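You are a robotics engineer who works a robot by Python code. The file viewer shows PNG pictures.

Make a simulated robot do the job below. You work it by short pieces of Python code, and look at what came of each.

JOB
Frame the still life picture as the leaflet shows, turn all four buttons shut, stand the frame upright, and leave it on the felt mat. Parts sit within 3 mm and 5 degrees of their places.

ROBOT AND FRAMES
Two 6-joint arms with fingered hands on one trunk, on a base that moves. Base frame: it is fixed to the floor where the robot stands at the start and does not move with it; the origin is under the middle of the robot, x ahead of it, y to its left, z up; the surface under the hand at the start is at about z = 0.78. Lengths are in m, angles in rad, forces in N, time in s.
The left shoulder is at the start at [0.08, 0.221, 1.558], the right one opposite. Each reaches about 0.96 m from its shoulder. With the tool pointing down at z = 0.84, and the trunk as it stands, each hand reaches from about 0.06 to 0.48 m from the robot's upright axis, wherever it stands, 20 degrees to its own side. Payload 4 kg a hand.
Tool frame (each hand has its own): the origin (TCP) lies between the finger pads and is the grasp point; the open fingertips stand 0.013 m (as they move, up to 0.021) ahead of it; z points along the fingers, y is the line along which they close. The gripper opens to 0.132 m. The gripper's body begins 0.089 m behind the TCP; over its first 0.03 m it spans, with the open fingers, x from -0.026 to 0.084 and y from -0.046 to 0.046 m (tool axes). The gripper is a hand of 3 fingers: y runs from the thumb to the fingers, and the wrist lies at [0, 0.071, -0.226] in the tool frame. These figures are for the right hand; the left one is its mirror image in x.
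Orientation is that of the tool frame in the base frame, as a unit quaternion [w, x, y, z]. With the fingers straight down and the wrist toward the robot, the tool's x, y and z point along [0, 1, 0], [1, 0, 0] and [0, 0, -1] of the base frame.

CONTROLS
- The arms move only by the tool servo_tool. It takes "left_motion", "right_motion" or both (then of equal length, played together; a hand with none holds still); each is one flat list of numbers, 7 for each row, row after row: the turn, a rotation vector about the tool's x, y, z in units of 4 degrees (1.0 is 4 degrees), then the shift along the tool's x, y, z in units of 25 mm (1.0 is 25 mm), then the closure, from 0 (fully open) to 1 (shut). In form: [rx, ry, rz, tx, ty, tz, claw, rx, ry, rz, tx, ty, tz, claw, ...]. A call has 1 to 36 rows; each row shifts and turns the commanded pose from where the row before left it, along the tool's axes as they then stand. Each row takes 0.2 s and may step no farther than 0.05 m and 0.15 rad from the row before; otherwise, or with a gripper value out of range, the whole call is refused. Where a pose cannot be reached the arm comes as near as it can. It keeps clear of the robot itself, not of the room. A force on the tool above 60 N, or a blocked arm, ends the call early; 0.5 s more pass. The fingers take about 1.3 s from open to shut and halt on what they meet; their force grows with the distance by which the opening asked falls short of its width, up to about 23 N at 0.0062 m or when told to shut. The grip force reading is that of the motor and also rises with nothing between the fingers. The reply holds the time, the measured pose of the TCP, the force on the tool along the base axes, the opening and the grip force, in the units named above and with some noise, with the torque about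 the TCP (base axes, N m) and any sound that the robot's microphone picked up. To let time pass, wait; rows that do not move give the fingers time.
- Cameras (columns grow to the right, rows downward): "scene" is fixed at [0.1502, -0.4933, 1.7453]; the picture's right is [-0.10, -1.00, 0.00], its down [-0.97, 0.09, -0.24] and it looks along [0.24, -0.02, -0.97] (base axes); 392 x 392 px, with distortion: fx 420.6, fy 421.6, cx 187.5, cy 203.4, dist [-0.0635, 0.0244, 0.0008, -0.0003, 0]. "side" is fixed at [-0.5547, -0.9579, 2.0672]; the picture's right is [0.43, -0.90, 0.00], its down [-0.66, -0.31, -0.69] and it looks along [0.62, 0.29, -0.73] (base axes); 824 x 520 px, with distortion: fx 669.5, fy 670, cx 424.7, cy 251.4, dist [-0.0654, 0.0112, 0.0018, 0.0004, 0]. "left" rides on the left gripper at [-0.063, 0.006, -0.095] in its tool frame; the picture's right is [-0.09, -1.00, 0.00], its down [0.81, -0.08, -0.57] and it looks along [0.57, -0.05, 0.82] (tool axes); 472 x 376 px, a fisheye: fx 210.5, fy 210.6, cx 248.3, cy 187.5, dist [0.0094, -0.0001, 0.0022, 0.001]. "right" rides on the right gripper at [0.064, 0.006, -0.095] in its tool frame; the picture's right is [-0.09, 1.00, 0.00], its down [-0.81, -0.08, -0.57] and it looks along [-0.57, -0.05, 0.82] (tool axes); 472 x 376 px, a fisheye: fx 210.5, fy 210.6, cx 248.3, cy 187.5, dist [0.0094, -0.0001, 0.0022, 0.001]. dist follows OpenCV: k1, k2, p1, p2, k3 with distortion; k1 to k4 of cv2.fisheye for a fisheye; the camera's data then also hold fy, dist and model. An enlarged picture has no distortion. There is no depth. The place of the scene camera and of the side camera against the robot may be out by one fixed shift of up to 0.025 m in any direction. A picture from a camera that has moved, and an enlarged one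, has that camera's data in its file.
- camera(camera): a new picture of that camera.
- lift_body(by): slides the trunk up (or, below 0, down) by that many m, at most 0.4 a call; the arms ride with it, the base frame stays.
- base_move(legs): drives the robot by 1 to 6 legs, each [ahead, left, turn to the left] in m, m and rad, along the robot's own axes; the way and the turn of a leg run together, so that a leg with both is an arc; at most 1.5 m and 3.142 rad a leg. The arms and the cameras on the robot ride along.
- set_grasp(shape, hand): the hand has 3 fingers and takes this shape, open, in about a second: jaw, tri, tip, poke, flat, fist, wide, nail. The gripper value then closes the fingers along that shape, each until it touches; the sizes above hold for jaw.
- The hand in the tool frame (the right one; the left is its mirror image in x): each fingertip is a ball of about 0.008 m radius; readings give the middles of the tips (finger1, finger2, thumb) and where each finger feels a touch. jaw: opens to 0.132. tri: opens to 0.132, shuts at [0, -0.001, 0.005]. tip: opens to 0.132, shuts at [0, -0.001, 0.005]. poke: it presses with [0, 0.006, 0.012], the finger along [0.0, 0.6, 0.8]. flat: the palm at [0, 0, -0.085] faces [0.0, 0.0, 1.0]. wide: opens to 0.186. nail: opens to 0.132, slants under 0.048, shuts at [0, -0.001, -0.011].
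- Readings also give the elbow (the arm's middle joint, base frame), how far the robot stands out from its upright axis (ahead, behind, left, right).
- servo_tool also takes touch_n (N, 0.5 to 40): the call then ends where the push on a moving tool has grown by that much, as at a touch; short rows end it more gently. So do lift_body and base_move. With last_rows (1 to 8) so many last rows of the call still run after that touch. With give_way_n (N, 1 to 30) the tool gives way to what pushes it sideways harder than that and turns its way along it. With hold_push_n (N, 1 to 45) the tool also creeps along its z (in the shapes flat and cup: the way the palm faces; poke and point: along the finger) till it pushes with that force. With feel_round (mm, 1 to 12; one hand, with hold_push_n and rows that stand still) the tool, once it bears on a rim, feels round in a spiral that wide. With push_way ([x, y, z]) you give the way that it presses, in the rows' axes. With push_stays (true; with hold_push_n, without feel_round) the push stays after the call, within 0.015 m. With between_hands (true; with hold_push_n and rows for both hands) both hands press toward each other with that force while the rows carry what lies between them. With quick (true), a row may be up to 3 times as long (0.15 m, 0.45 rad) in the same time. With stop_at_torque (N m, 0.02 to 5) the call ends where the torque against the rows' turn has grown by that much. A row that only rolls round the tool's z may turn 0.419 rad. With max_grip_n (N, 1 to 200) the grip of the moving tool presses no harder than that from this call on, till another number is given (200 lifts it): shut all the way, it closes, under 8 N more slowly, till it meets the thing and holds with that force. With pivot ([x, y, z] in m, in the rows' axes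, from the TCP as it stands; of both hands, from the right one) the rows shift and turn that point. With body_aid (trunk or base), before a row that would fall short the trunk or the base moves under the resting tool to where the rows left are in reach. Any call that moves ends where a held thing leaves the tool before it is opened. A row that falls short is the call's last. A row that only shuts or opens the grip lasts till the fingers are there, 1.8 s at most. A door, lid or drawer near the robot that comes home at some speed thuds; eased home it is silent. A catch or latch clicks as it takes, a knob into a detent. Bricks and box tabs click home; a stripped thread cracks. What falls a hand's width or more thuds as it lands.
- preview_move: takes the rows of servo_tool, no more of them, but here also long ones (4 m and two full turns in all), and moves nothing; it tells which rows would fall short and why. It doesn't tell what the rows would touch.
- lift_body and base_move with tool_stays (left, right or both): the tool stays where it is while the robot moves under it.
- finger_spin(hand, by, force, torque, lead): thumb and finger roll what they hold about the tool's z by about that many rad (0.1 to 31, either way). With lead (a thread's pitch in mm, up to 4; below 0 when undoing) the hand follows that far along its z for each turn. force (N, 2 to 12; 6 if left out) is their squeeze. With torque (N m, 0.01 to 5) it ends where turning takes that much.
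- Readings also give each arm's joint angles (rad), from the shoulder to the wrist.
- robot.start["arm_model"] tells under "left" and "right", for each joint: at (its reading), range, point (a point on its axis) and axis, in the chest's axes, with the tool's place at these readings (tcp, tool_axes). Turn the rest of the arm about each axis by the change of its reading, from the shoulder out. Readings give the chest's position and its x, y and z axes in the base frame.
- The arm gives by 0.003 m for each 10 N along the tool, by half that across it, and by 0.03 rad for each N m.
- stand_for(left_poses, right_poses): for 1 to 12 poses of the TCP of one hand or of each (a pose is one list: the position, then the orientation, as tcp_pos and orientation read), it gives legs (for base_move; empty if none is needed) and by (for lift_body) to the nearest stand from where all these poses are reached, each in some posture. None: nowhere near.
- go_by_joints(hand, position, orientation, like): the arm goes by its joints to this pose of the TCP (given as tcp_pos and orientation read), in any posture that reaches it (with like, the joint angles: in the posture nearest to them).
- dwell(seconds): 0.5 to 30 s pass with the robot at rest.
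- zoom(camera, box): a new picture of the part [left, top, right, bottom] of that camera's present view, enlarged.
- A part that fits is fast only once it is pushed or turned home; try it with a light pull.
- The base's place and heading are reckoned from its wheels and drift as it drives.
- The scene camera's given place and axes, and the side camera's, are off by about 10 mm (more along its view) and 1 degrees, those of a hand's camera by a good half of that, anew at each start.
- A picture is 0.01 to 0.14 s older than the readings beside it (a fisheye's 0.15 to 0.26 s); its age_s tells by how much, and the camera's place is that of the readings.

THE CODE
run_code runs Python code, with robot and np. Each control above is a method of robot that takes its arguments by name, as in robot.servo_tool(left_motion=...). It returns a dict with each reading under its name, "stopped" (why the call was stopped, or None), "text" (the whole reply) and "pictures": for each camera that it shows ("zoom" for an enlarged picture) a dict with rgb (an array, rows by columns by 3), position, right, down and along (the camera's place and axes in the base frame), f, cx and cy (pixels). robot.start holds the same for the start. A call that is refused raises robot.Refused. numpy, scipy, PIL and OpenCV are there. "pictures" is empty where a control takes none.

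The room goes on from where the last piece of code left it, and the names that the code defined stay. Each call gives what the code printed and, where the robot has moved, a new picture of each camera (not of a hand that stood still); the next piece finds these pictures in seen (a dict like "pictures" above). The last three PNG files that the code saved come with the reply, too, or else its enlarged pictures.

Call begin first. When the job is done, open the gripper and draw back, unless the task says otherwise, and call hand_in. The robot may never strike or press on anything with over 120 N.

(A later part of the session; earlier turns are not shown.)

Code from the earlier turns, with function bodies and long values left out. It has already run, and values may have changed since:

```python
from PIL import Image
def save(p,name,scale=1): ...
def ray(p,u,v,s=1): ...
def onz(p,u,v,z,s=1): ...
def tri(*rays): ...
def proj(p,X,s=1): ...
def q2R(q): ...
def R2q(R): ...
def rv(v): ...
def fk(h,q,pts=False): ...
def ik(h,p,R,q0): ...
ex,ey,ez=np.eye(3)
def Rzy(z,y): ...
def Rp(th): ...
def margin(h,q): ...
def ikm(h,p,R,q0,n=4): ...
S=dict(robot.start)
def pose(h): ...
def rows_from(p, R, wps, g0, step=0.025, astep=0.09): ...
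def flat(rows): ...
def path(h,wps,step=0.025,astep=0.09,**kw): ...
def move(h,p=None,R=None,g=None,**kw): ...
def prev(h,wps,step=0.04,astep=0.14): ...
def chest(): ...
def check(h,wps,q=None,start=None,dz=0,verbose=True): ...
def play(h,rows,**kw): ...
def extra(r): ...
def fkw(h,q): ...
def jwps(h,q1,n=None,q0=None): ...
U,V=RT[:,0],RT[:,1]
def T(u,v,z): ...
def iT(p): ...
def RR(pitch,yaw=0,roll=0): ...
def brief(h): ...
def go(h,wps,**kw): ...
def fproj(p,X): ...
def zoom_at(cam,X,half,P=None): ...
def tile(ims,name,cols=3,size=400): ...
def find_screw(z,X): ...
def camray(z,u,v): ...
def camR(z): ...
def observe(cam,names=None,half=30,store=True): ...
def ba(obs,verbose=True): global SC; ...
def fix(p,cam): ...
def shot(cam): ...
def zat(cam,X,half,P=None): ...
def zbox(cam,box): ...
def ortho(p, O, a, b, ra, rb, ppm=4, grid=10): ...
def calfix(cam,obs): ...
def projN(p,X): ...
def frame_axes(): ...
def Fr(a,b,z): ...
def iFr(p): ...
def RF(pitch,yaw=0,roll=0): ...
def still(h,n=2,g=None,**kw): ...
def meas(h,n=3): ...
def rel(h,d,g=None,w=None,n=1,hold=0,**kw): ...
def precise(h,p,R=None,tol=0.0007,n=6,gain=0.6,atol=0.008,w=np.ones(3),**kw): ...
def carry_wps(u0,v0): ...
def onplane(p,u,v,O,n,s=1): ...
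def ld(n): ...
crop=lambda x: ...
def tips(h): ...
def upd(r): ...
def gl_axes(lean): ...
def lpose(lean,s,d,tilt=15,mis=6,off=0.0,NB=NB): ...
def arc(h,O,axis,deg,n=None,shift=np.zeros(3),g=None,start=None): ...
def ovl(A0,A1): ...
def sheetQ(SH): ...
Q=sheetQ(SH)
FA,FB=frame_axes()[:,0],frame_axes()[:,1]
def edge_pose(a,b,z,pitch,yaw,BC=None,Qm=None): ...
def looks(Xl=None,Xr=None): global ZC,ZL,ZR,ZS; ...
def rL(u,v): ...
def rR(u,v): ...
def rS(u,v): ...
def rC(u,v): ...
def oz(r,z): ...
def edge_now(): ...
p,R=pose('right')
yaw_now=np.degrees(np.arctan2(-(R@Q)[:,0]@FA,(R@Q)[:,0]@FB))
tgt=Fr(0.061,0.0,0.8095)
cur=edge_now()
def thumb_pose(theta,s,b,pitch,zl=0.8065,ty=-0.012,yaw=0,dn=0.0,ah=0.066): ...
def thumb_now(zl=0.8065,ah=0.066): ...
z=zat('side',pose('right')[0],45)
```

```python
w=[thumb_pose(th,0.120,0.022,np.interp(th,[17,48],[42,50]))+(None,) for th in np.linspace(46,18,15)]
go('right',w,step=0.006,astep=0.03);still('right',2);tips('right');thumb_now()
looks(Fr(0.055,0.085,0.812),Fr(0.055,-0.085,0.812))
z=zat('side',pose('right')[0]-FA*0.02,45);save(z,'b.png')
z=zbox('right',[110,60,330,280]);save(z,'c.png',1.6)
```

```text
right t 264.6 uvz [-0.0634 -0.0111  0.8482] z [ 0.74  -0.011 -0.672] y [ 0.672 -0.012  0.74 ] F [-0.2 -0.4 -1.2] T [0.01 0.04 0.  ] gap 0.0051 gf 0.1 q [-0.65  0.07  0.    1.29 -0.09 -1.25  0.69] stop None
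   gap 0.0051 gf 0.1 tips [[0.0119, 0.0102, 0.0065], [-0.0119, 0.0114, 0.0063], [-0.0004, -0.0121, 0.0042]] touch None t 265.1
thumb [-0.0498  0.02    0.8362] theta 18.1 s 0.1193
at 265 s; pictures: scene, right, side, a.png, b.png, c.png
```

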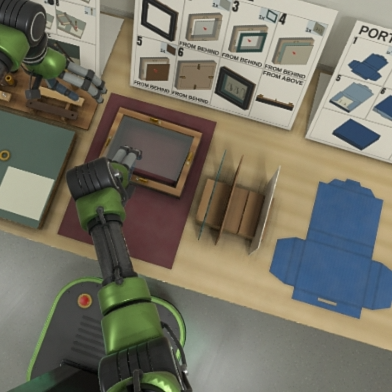

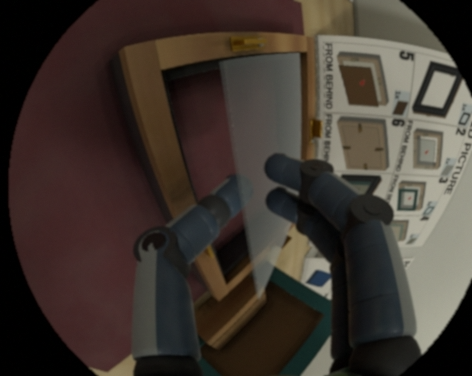

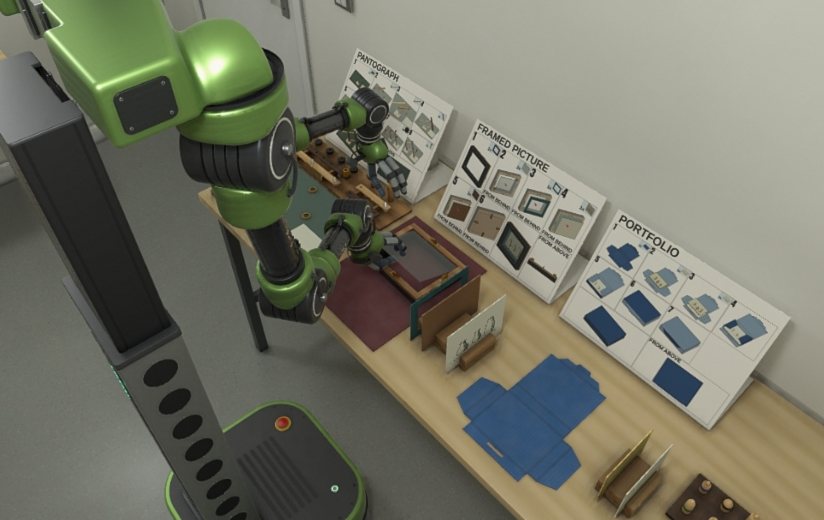

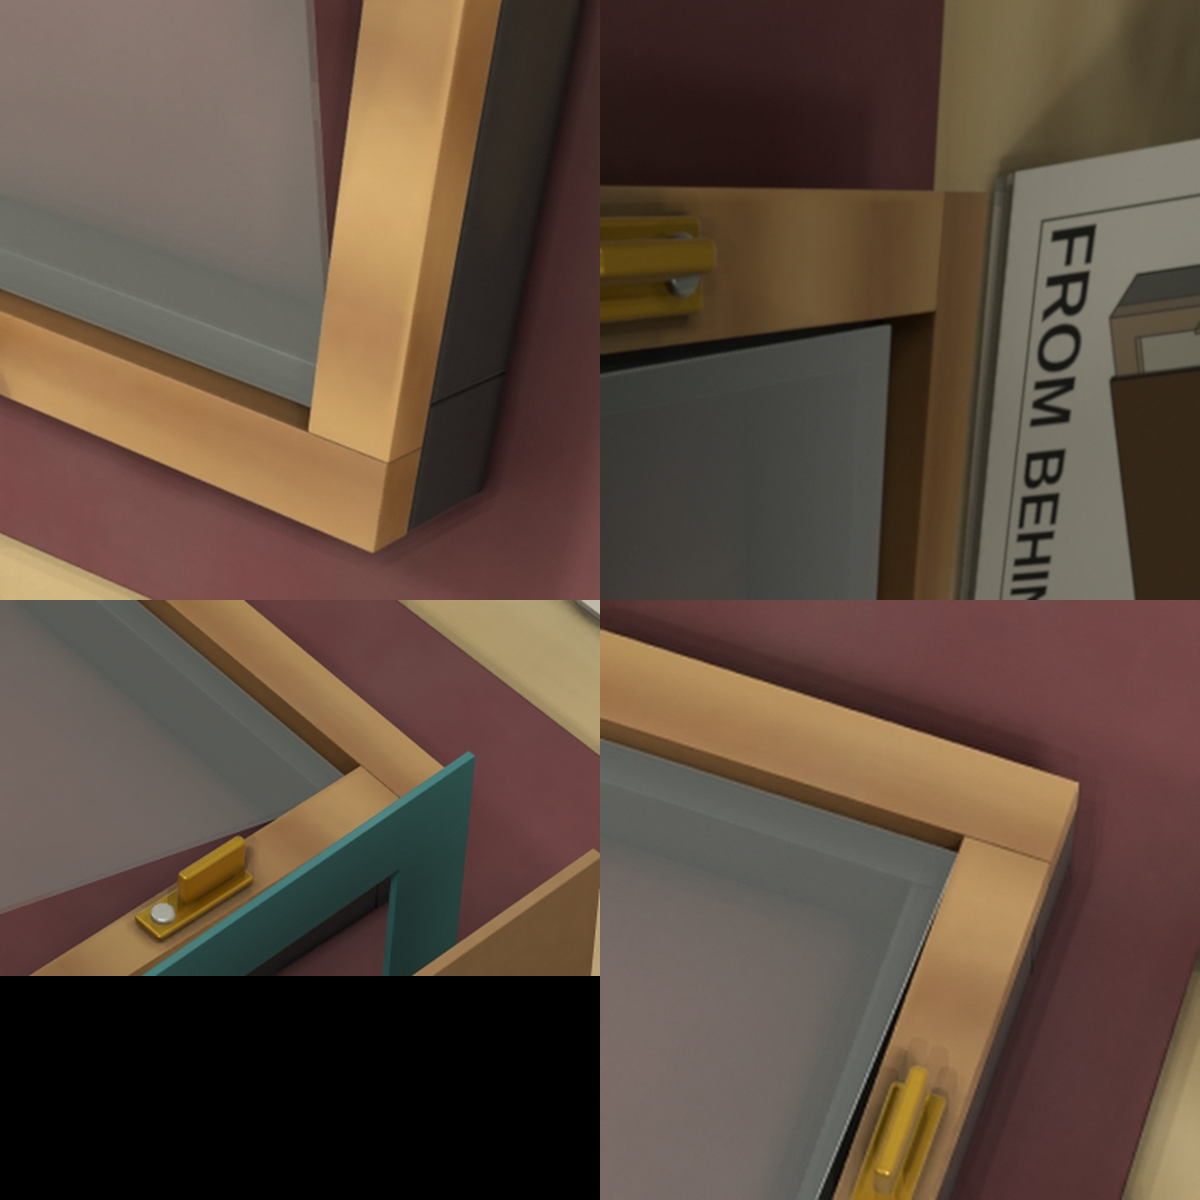

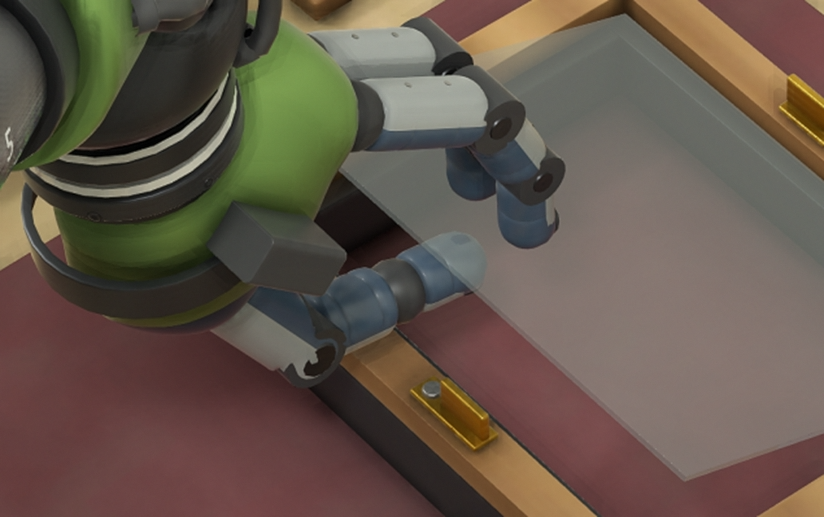

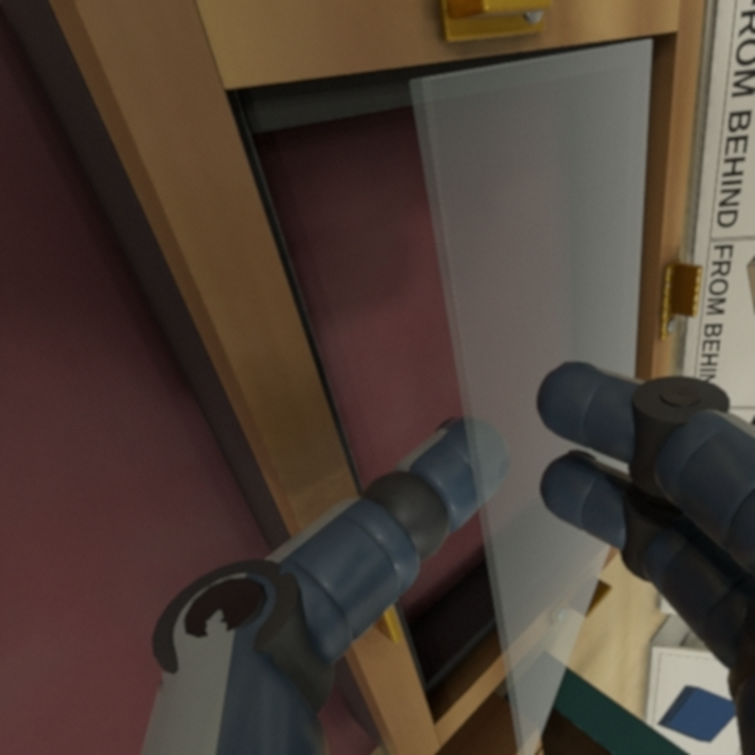

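```python
def lpress(a,b,zs,pitch=63,yaw=-100,lean=-0.12):
    R=rv(V*lean)@RF(pitch,yaw); c=Fr(a,b,zs+0.008); return c-R@np.array([0,-0.0177,0.004]),R
ok,q=check('left',[lpress(0.044,0.11,0.87)+(0.86,),lpress(0.044,0.045,0.84)+(None,),lpress(0.044,0.045,0.805)+(None,)])
if ok:
    path('left',[lpress(0.044,0.11,0.875)+(0.86,),lpress(0.044,0.045,0.84)+(None,)],step=0.012,touch_n=4)
    precise('left',*lpress(0.044,0.045,0.828),tol=0.001,atol=0.02);tips('left')
    z=zat('side',Fr(0.01,0.03,0.85),50);save(z,'b.png',1.3)
```

```text
chk left [ 0.573 -0.379  0.889] [-0.19  0.38  0.    1.07 -0.26 -1.34 -1.51] err 0.0 margin 0.59 jump 0.09
  chk left [ 0.546 -0.438  0.859] [-0.31  0.47  0.    0.84 -0.28 -1.23 -1.35] err 0.0 margin 0.71 jump 0.13
  chk left [ 0.546 -0.438  0.824] [-0.31  0.56  0.    0.57 -0.3  -1.06 -1.29] err 0.0 margin 0.54 jump 0.26
left t 279.0 uvz [ 0.022  -0.0017  0.8474] z [ 0.023 -0.445 -0.895] y [-0.222 -0.875  0.43 ] F [-0.2 -0.5  0.3] T [ 0.    0.   -0.01] gap 0.0179 gf 0.0 q [-0.31  0.47  0.    0.8  -0.28 -1.19 -1.34] stop None
   gap 0.0179 gf 0.0 tips [[-0.0123, 0.0169, 0.005], [0.0123, 0.0171, 0.0063], [0.0003, -0.0183, 0.004]] touch None t 279.0
at 279 s; pictures: scene, left, side, b.png
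```

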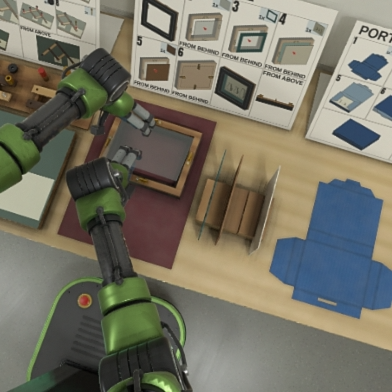

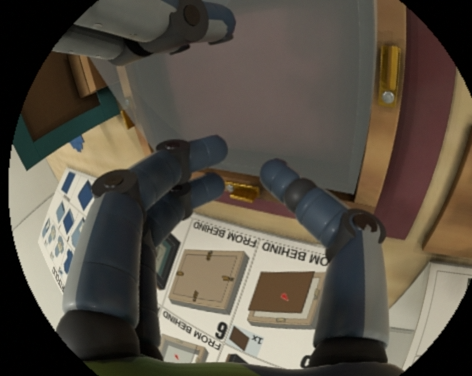

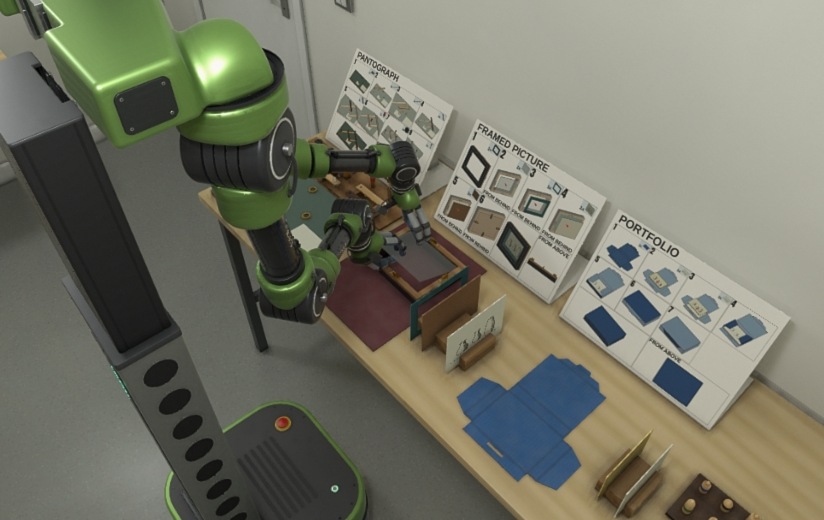

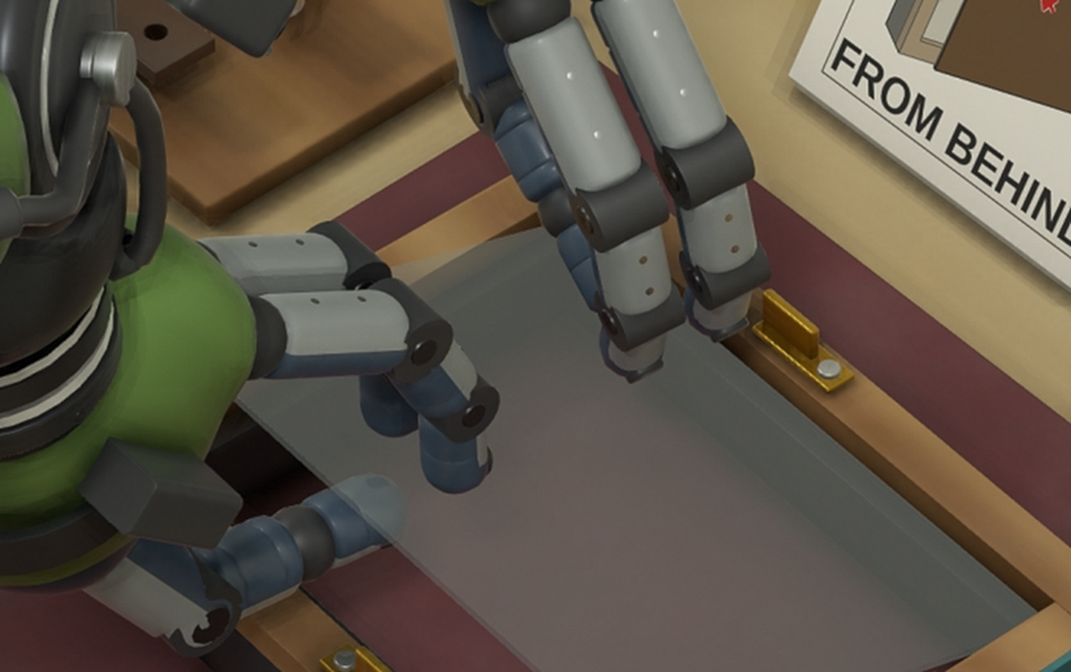

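```python
move('right',*thumb_pose(16,0.120,0.021,42),step=0.002,touch_n=2.0);still('right',2);thumb_now();tips('right')
def ltip():
    p,R=pose('left');c=iFr(p+R@np.array(S['left_fingertips'][2]));print('left thumb',c,'surface',round(c[2]-0.008,4));return c
rel('left',-ez*0.016,n=10,touch_n=1.5);still('left',3);ltip();tips('left');print(S.get('left_mean force'),S.get('right_mean force'))
```

```text
thumb [-0.0518  0.0219  0.8314] theta 15.7 s 0.1201
   gap 0.0051 gf 0.1 tips [[0.0119, 0.0102, 0.0065], [-0.0119, 0.0114, 0.0063], [-0.0004, -0.0121, 0.0042]] touch None t 280.5
NOTE ["stopped in row 9 (left hand): the force on the tool changed by as much as was asked; the commanded pose now lies on the row's line, as far along as the tool got"]
STOPPED stopped in row 9 (left hand): the force on the tool changed by as much as was asked; the commanded pose now lies on the row's line, as far along as the tool got
left thumb [0.0449 0.047  0.828 ] surface 0.82
   gap 0.0173 gf 0.0 tips [[-0.0123, 0.0169, 0.005], [0.0123, 0.0171, 0.0063], [0.0003, -0.0183, 0.004]] touch [None, None, [-0.0051, -0.0186, 0.0149]] t 283.7
[0.1, -0.02, 0.79] [-0.13, -0.15, -0.32]
at 284 s; pictures: scene, right, left, side
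```

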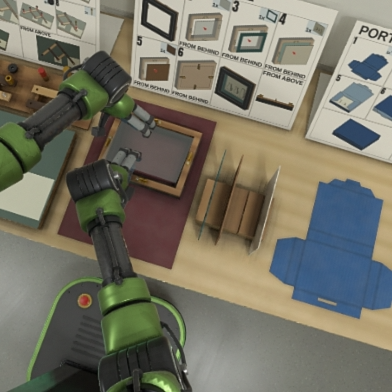

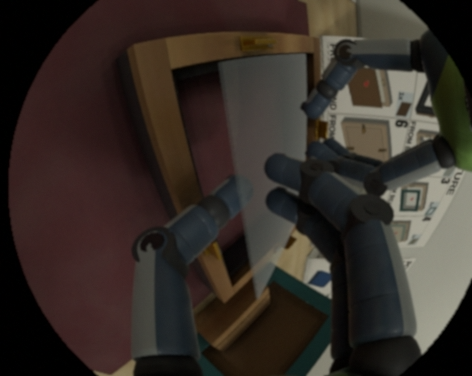

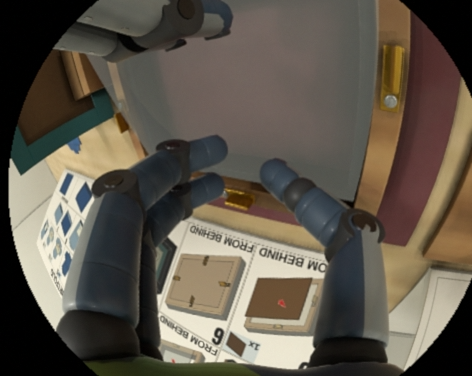

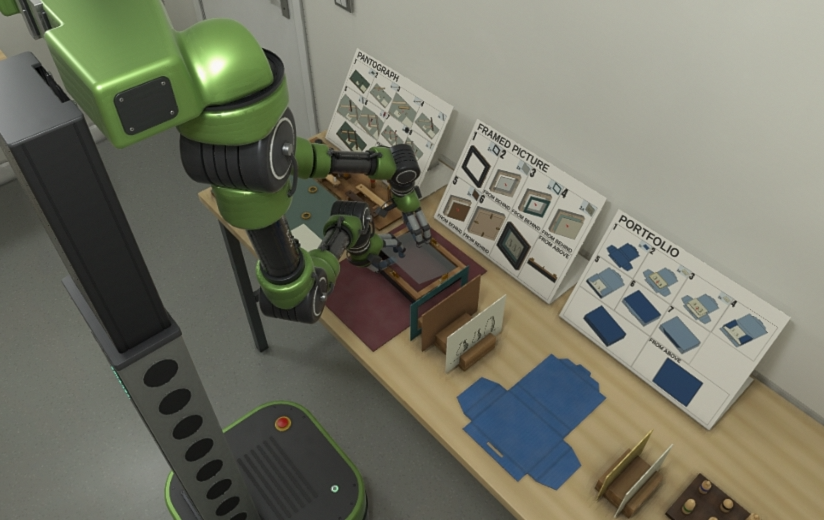

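```python
def press(n):
    p,R=pose('left');r=still('left',5,hold_push_n=n,push_stays=True,push_way=[float(x) for x in R.T@(-ez)]);print('press',S.get('left_mean force'));ltip();return r
press(2.5)
rel('right',-FA*0.007+ez*0.0005,n=5,hold=2);thumb_now();print(S.get('left_mean force'),S.get('right_mean force'))
z=zat('side',Fr(-0.01,-0.02,0.82),50);save(z,'b.png',1.3)
z=zat('scene',Fr(0.0,-0.06,0.82),40);save(z,'a.png',2)
```

```text
press [0.3, -0.2, 1.64]
left thumb [0.0453 0.0461 0.827 ] surface 0.819
thumb [-0.0583  0.022   0.8315] theta 14.9 s 0.1265
[-0.04, -0.32, 2.79] [0.78, 0.01, -1.09]
at 287 s; pictures: scene, right, side, b.png, a.png
```

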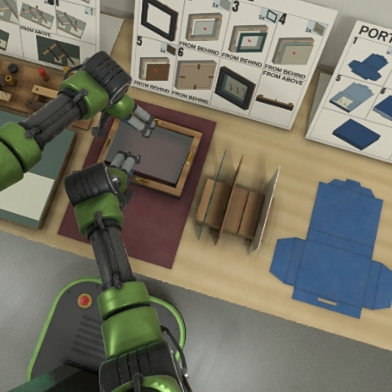

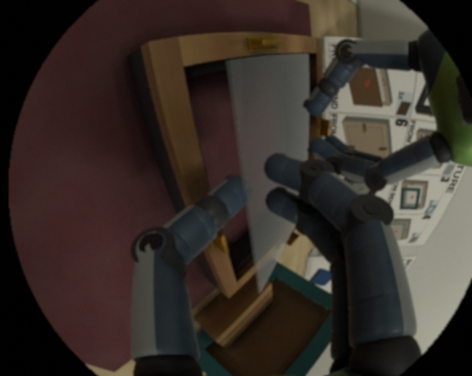

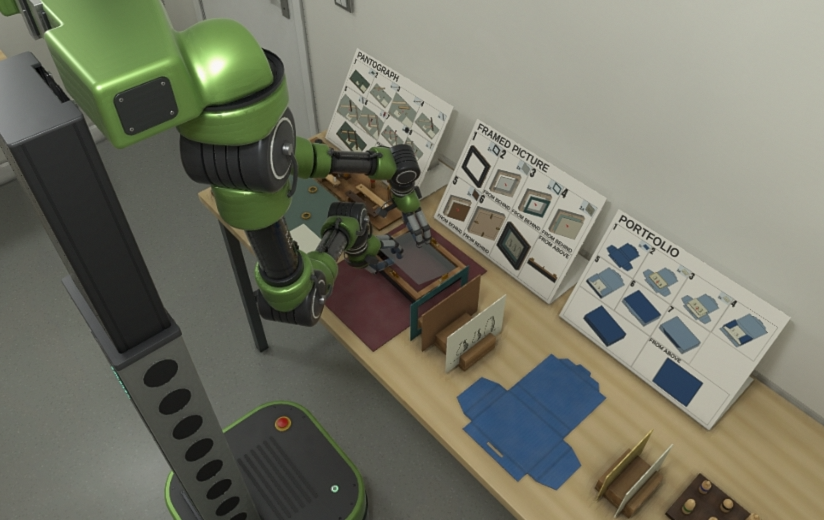

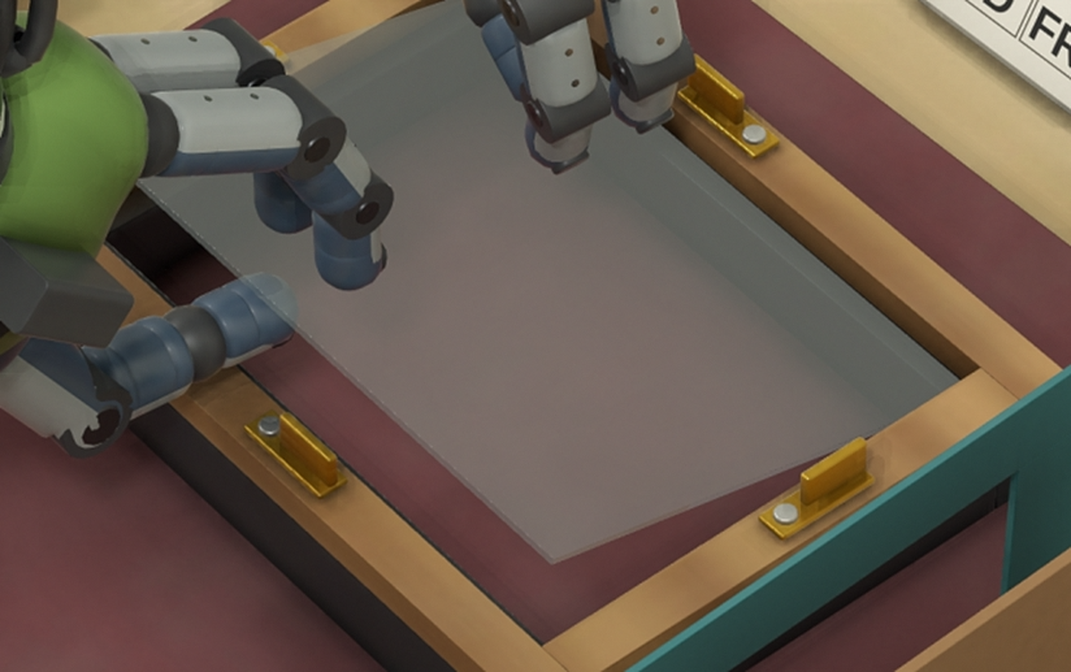

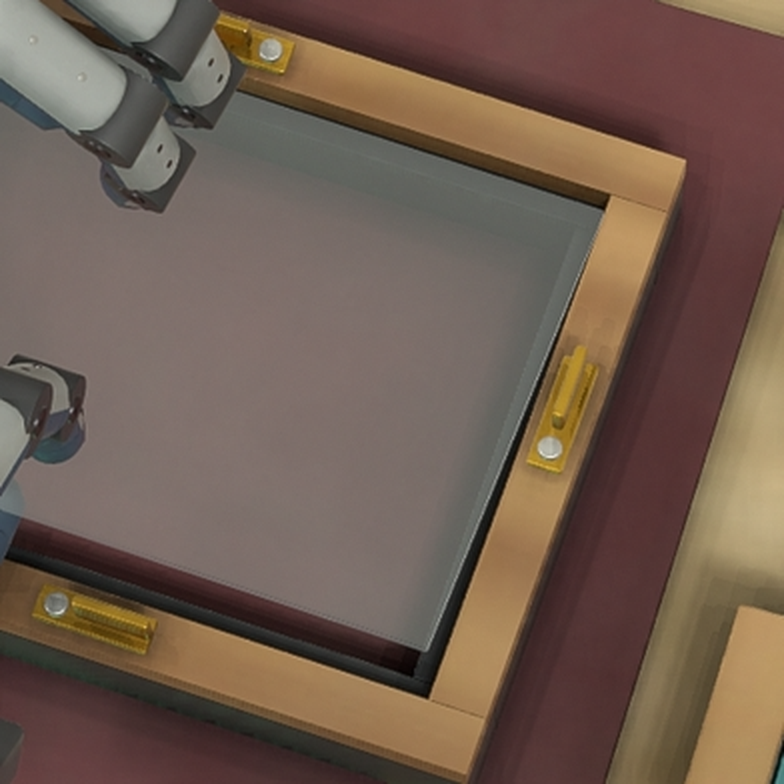

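```python
r=rel('right',-FA*0.020,n=16,hold=2);thumb_now();print(S.get('left_mean force'),S.get('right_mean force'));ltip()
z=zat('side',Fr(-0.01,-0.02,0.82),50);save(z,'b.png',1.3)
z=zat('scene',Fr(0.0,-0.06,0.82),40);save(z,'a.png',2)
```

```text
thumb [-0.0782  0.0224  0.8305] theta 12.5 s 0.1459
[-0.07, 0.04, 0.03] [0.26, 0.07, 0.34]
left thumb [0.0452 0.0473 0.8204] surface 0.8124
at 291 s; pictures: scene, right, left, side, b.png, a.png
```

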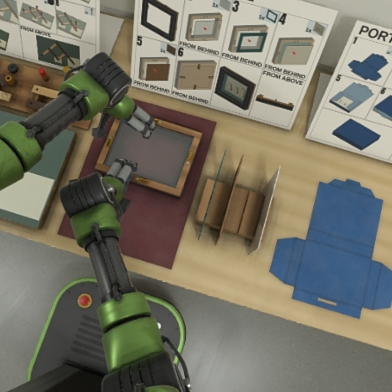

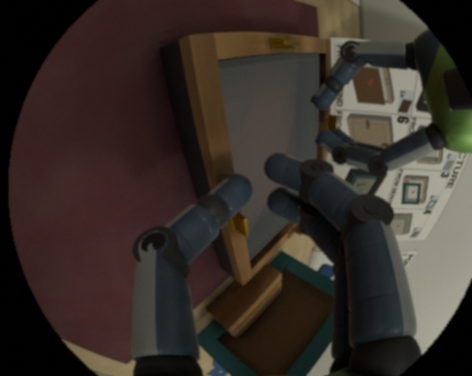

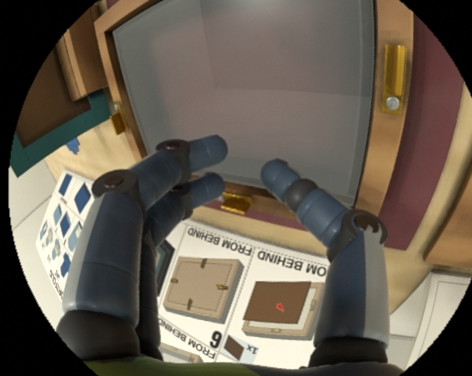

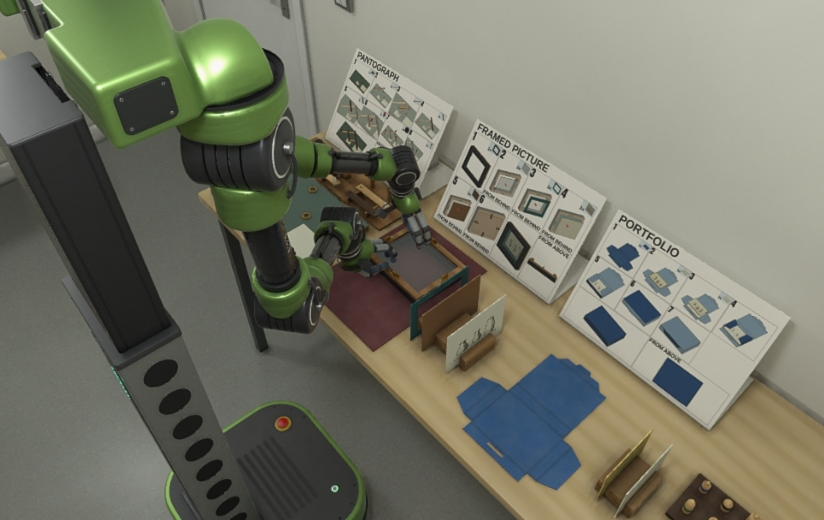

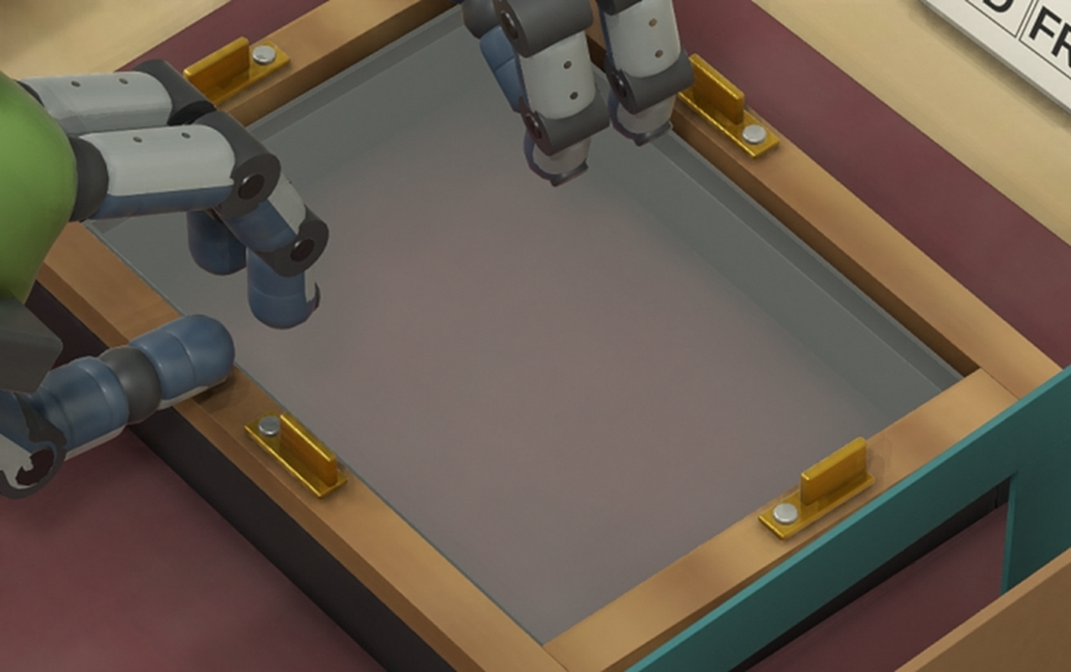

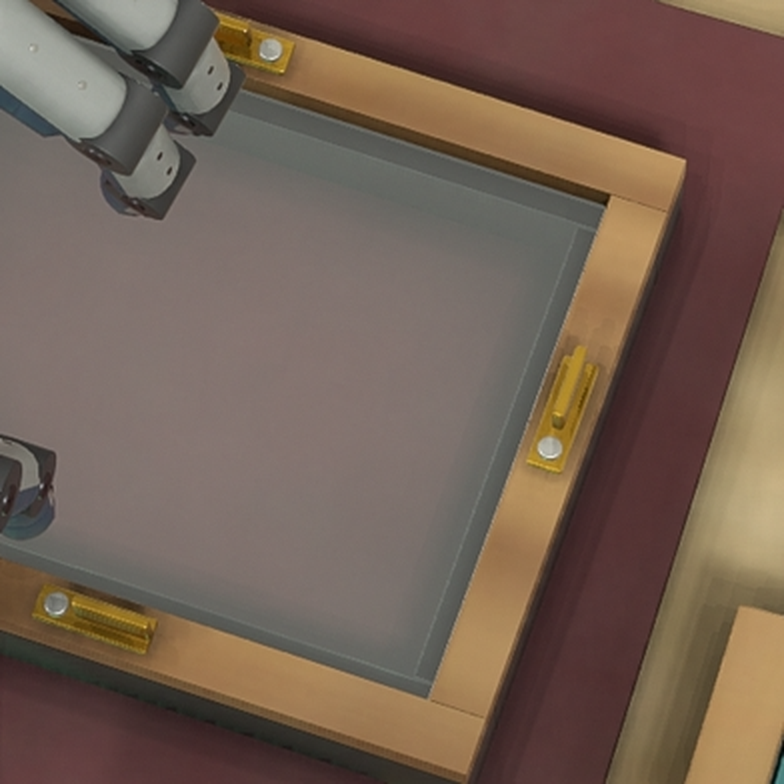

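```python
rel('left',ez*0.03,n=3)
go('left',[(Fr(0.045,0.10,0.90),RF(58,-92),0.45),(Fr(0.045,0.165,0.925),RF(55,-88),None)])
rel('right',-FA*0.01+ez*0.03,n=3,g=0.92)
w=[(T(-0.09,-0.03,0.92),RR(60,15),None),(T(-0.09,-0.09,0.955),rv(V*-0.12)@RR(74,60),None),(T(-0.092,-0.16,0.965),rv(V*-0.05)@RR(86,88),None),(T(-0.092,-0.2065,0.95),RR(92,91.1),None)]
go('right',w[:2]);robot.dwell(seconds=0.5)
z=zbox('right',[150,0,400,250]);save(z,'b.png',2)
go('right',w[2:]);precise('right',T(-0.092,-0.2065,0.943),RR(93,91.1));tips('right')
ZR=zbox('right',[170,20,340,300]);save(ZR,'a.png',2)
```

```text
left t 293.9 uvz [0.0233 0.132  0.9268] z [ 0.012 -0.575 -0.818] y [ 0.015 -0.818  0.575] F [-0.5  0.7 -0.3] T [-0.02 -0.01 -0.01] gap 0.072 gf 0.1 q [ 0.01  0.38  0.    1.16 -0.09 -1.54 -1.56] stop None
right t 298.1 uvz [-0.0902 -0.09    0.9544] z [ 0.25   0.236 -0.939] y [0.446 0.833 0.328] F [ 0.  -0.3  0.4] T [-0.01  0.02 -0.03] gap 0.0094 gf 0.0 q [-0.4   0.08  0.    1.68 -0.32 -1.98 -0.72] stop None
right t 301.1 uvz [-0.0937 -0.2073  0.9505] z [ 0.003 -0.032 -0.999] y [-0.018  0.999 -0.032] F [ 1.5  0.4 -0.2] T [-0.01  0.01  0.02] gap 0.0094 gf 0.1 q [-0.28  0.08  0.    1.63 -0.74 -1.85 -1.46] stop None
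right t 304.7 uvz [-0.0922 -0.2061  0.9434] z [-0.002 -0.047 -0.999] y [-0.02   0.999 -0.047] F [ 0.7 -0.4  0.5] T [-0.03 -0.03 -0.01] gap 0.0094 gf 0.0 q [-0.29  0.09  0.    1.59 -0.74 -1.84 -1.44] stop None
   gap 0.0094 gf 0.0 tips [[0.0118, 0.0128, 0.0063], [-0.0125, 0.0132, 0.0053], [-0.0004, -0.0139, 0.0038]] touch None t 304.7
at 305 s; pictures: scene, right, left, side, b.png, a.png
```

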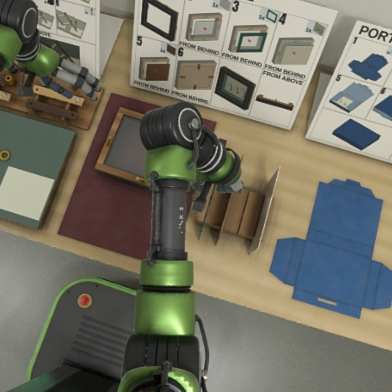

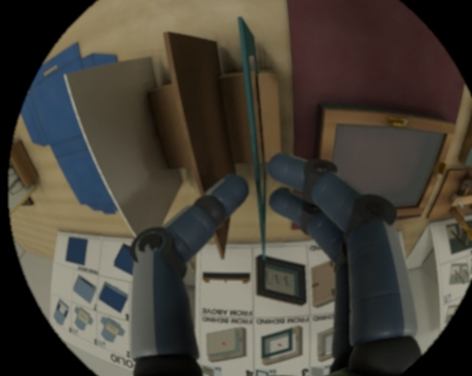

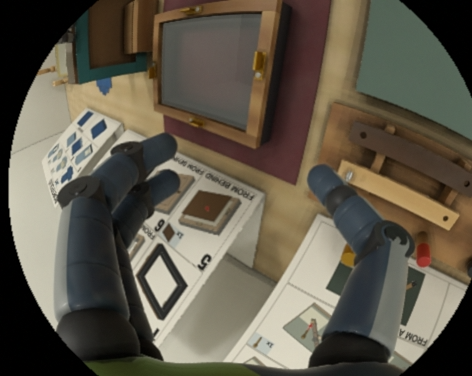

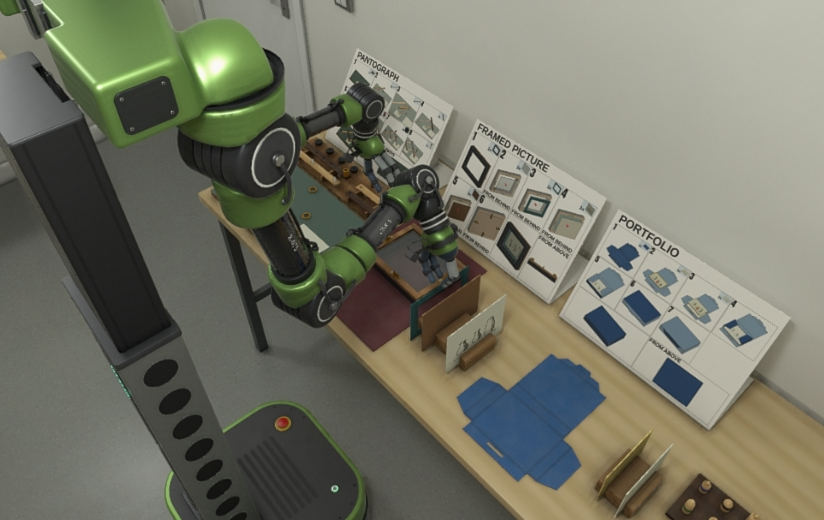

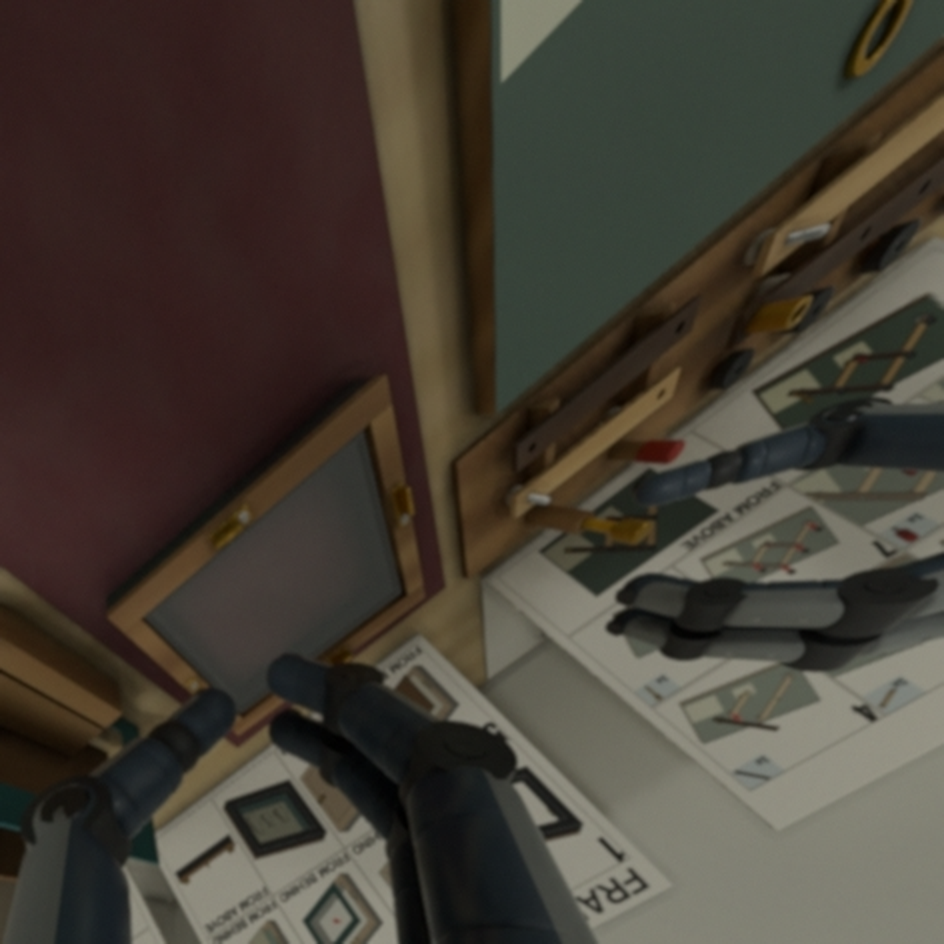

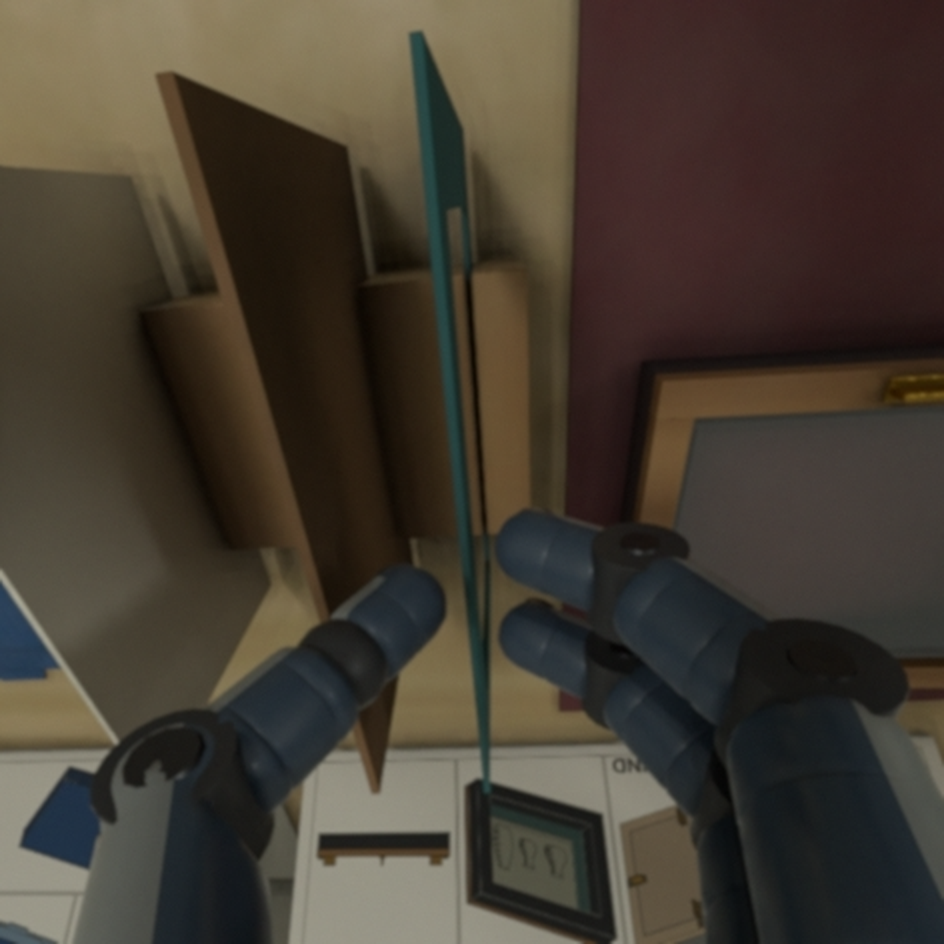

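```python
nt=onz(ZR,417,33,0.9237,2);ft=onz(ZR,487,794,0.9237,2);print(iT(nt),iT(ft),np.linalg.norm(ft-nt))
print('backing',iT(onz(ZR,166,73,0.9237,2)),iT(onz(ZR,376,793,0.9237,2)))
mt=(nt+ft)/2;mt_T=iT(mt)
tgt=T(mt_T[0],mt_T[1]+0.0012,0.9142)
move('right',T(mt_T[0],mt_T[1]+0.0008,0.93),step=0.005,touch_n=2.0);brief('right')
move('right',tgt,step=0.004,touch_n=2.0);brief('right');tips('right')
precise('right',tgt,None,w=np.array([.4,.8,.8]),touch_n=2.0,n=3);tips('right')
z=zat('side',pose('right')[0],40);save(z,'b.png')
ZR=zbox('right',[170,20,340,300]);save(ZR,'a.png',2)
```

```text
[-0.182  -0.2106  0.9237] [-0.0001 -0.2069  0.9237] 0.1819917608625203
backing [-0.1812 -0.2484  0.9237] [-0.0009 -0.245   0.9237]
right t 305.8 uvz [-0.0918 -0.2077  0.9302] z [-0.002 -0.047 -0.999] y [-0.02   0.999 -0.047] F [-0.8 -0.  -0.2] T [ 0.   -0.01 -0.01] gap 0.0094 gf 0.0 q [-0.28  0.09  0.    1.55 -0.74 -1.81 -1.42] stop None
right t 307.3 uvz [-0.0897 -0.2093  0.9137] z [-0.002 -0.047 -0.999] y [-0.02   0.999 -0.047] F [ 0.3 -0.6 -0.4] T [ 0.01 -0.02  0.02] gap 0.0094 gf 0.0 q [-0.28  0.1   0.    1.5  -0.73 -1.77 -1.39] stop None
   gap 0.0094 gf 0.0 tips [[0.0118, 0.0128, 0.0063], [-0.0125, 0.0132, 0.0053], [-0.0004, -0.0139, 0.0038]] touch None t 307.3
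right t 309.0 uvz [-0.0904 -0.207   0.9146] z [-0.002 -0.047 -0.999] y [-0.02   0.999 -0.047] F [ 0.2  0.3 -0.1] T [ 0.01 -0.01 -0.02] gap 0.0094 gf 0.0 q [-0.29  0.1   0.    1.5  -0.73 -1.77 -1.39] stop None
   gap 0.0094 gf 0.0 tips [[0.0118, 0.0128, 0.0063], [-0.0125, 0.0132, 0.0053], [-0.0004, -0.0139, 0.0038]] touch None t 309.0
at 309 s; pictures: scene, right, side, b.png, a.png
```

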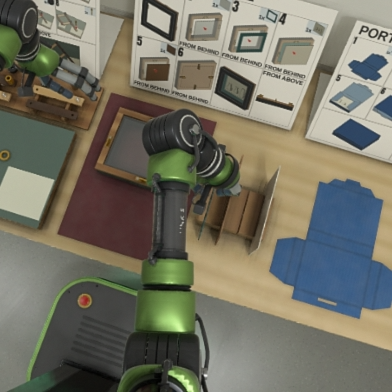

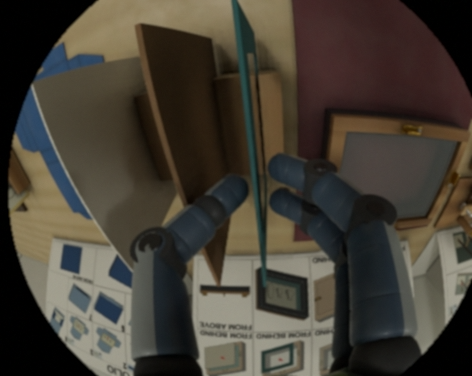

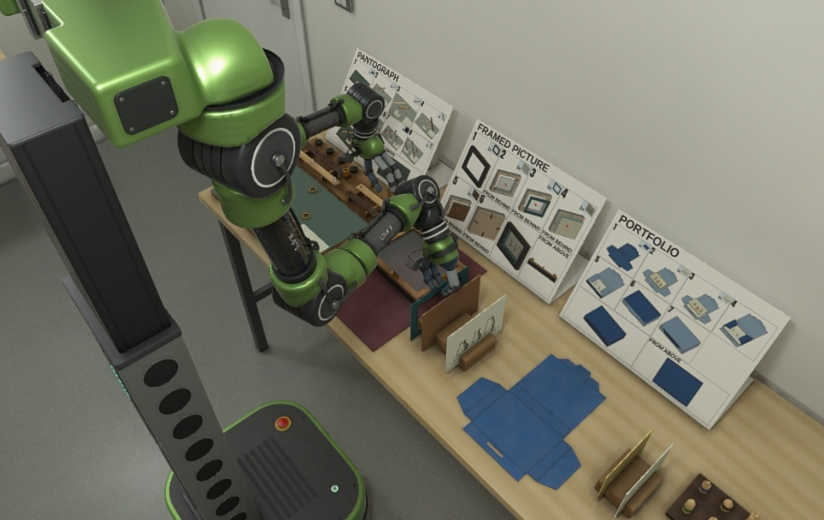

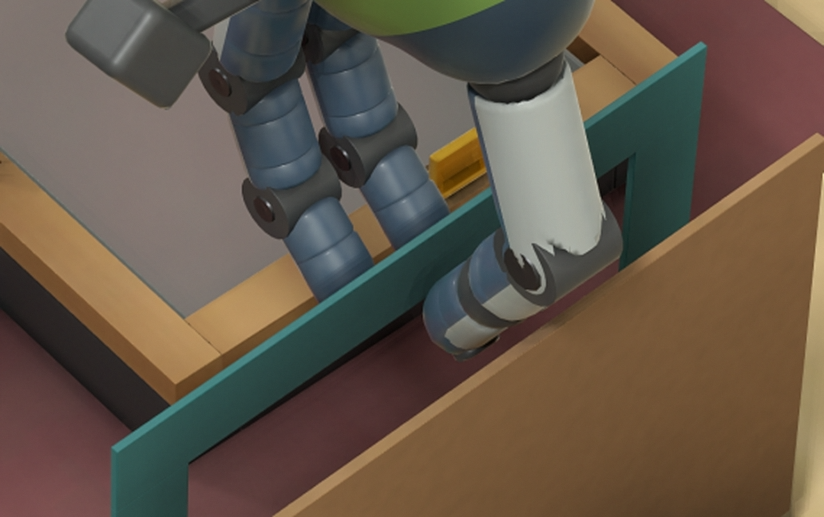

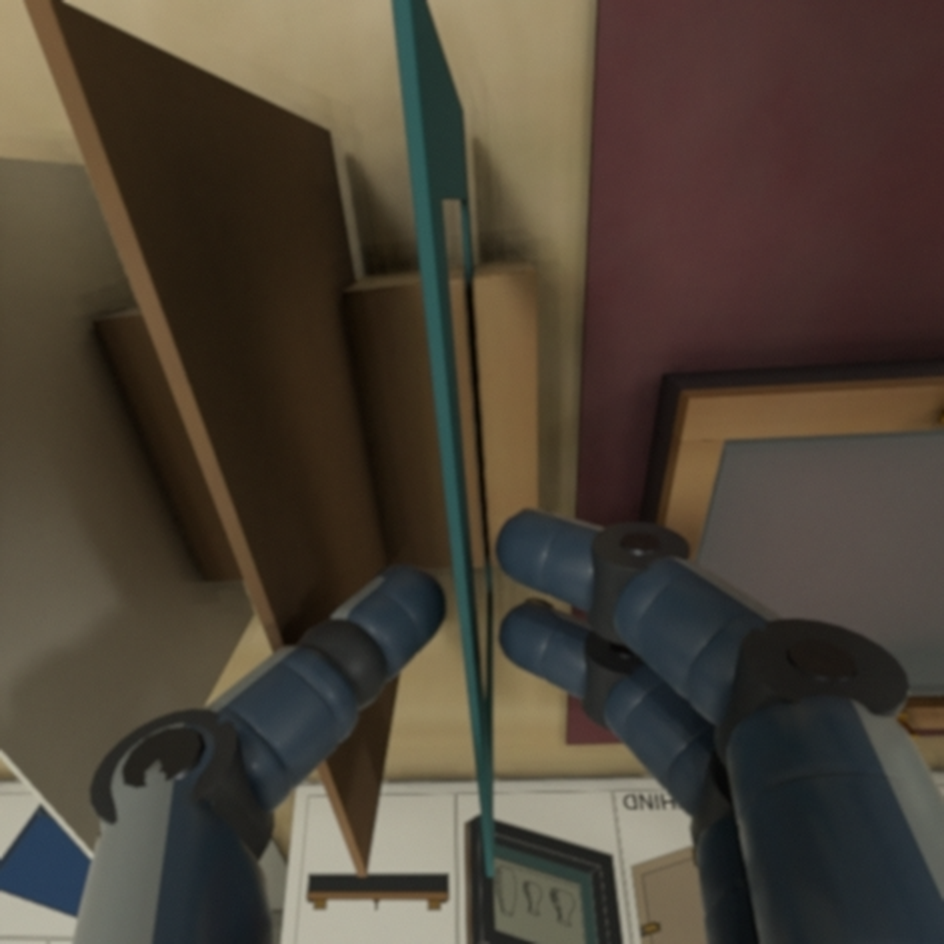

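```python
still('right',1,g=1.0,max_grip_n=7);still('right',3);brief('right');tips('right')
GRASP=meas('right',1)
rel('right',ez*0.010,n=3,hold=2);brief('right');tips('right');print(S.get('right_mean force'))
X=pose('right')[0]-ez*0.02
A0=zat('side',X,50);upd(robot.dwell(seconds=8));tips('right');A1=zat('side',X,50)
Image.fromarray(ovl(A0,A1).astype(np.uint8)).resize((1236,775)).save('a.png')
```

```text
right t 310.7 uvz [-0.0904 -0.207   0.9146] z [-0.    -0.045 -0.999] y [-0.02   0.999 -0.045] F [-0.3  0.5 -0.3] T [ 0.01 -0.03  0.  ] gap 0.0 gf 6.7 q [-0.29  0.1   0.    1.5  -0.73 -1.77 -1.39] stop None
   gap 0.0 gf 6.7 tips [[0.0117, 0.0065, 0.0052], [-0.012, 0.0067, 0.0053], [0.0, -0.0074, 0.0042]] touch [[0.0111, 0.0012, 0.0055], [-0.0122, 0.001, 0.0047], [-0.0003, -0.0014, 0.003]] t 310.7
right t 312.3 uvz [-0.0879 -0.2069  0.9256] z [ 0.001 -0.053 -0.999] y [-0.015  0.998 -0.053] F [ 0.1 -0.1 -0.4] T [ 0.02 -0.02 -0.02] gap 0.0 gf 7.3 q [-0.29  0.1   0.    1.53 -0.74 -1.8  -1.4 ] stop None
   gap 0.0 gf 7.3 tips [[0.0117, 0.0065, 0.0052], [-0.012, 0.0067, 0.0053], [0.0, -0.0074, 0.0042]] touch [[0.0109, 0.0005, 0.0061], [-0.0122, 0.0001, 0.0052], [-0.0001, -0.0011, 0.0024]] t 312.3
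[0.09, 0.17, 0.14]
   gap 0.0 gf 7.3 tips [[0.0122, 0.0073, 0.0053], [-0.012, 0.0067, 0.0053], [0.0, -0.0074, 0.0042]] touch [[0.0107, 0.0012, 0.0055], [-0.0121, 0.0011, 0.0048], [-0.0002, -0.0017, 0.0029]] t 320.3
at 320 s; pictures: scene, right, side, a.png
```

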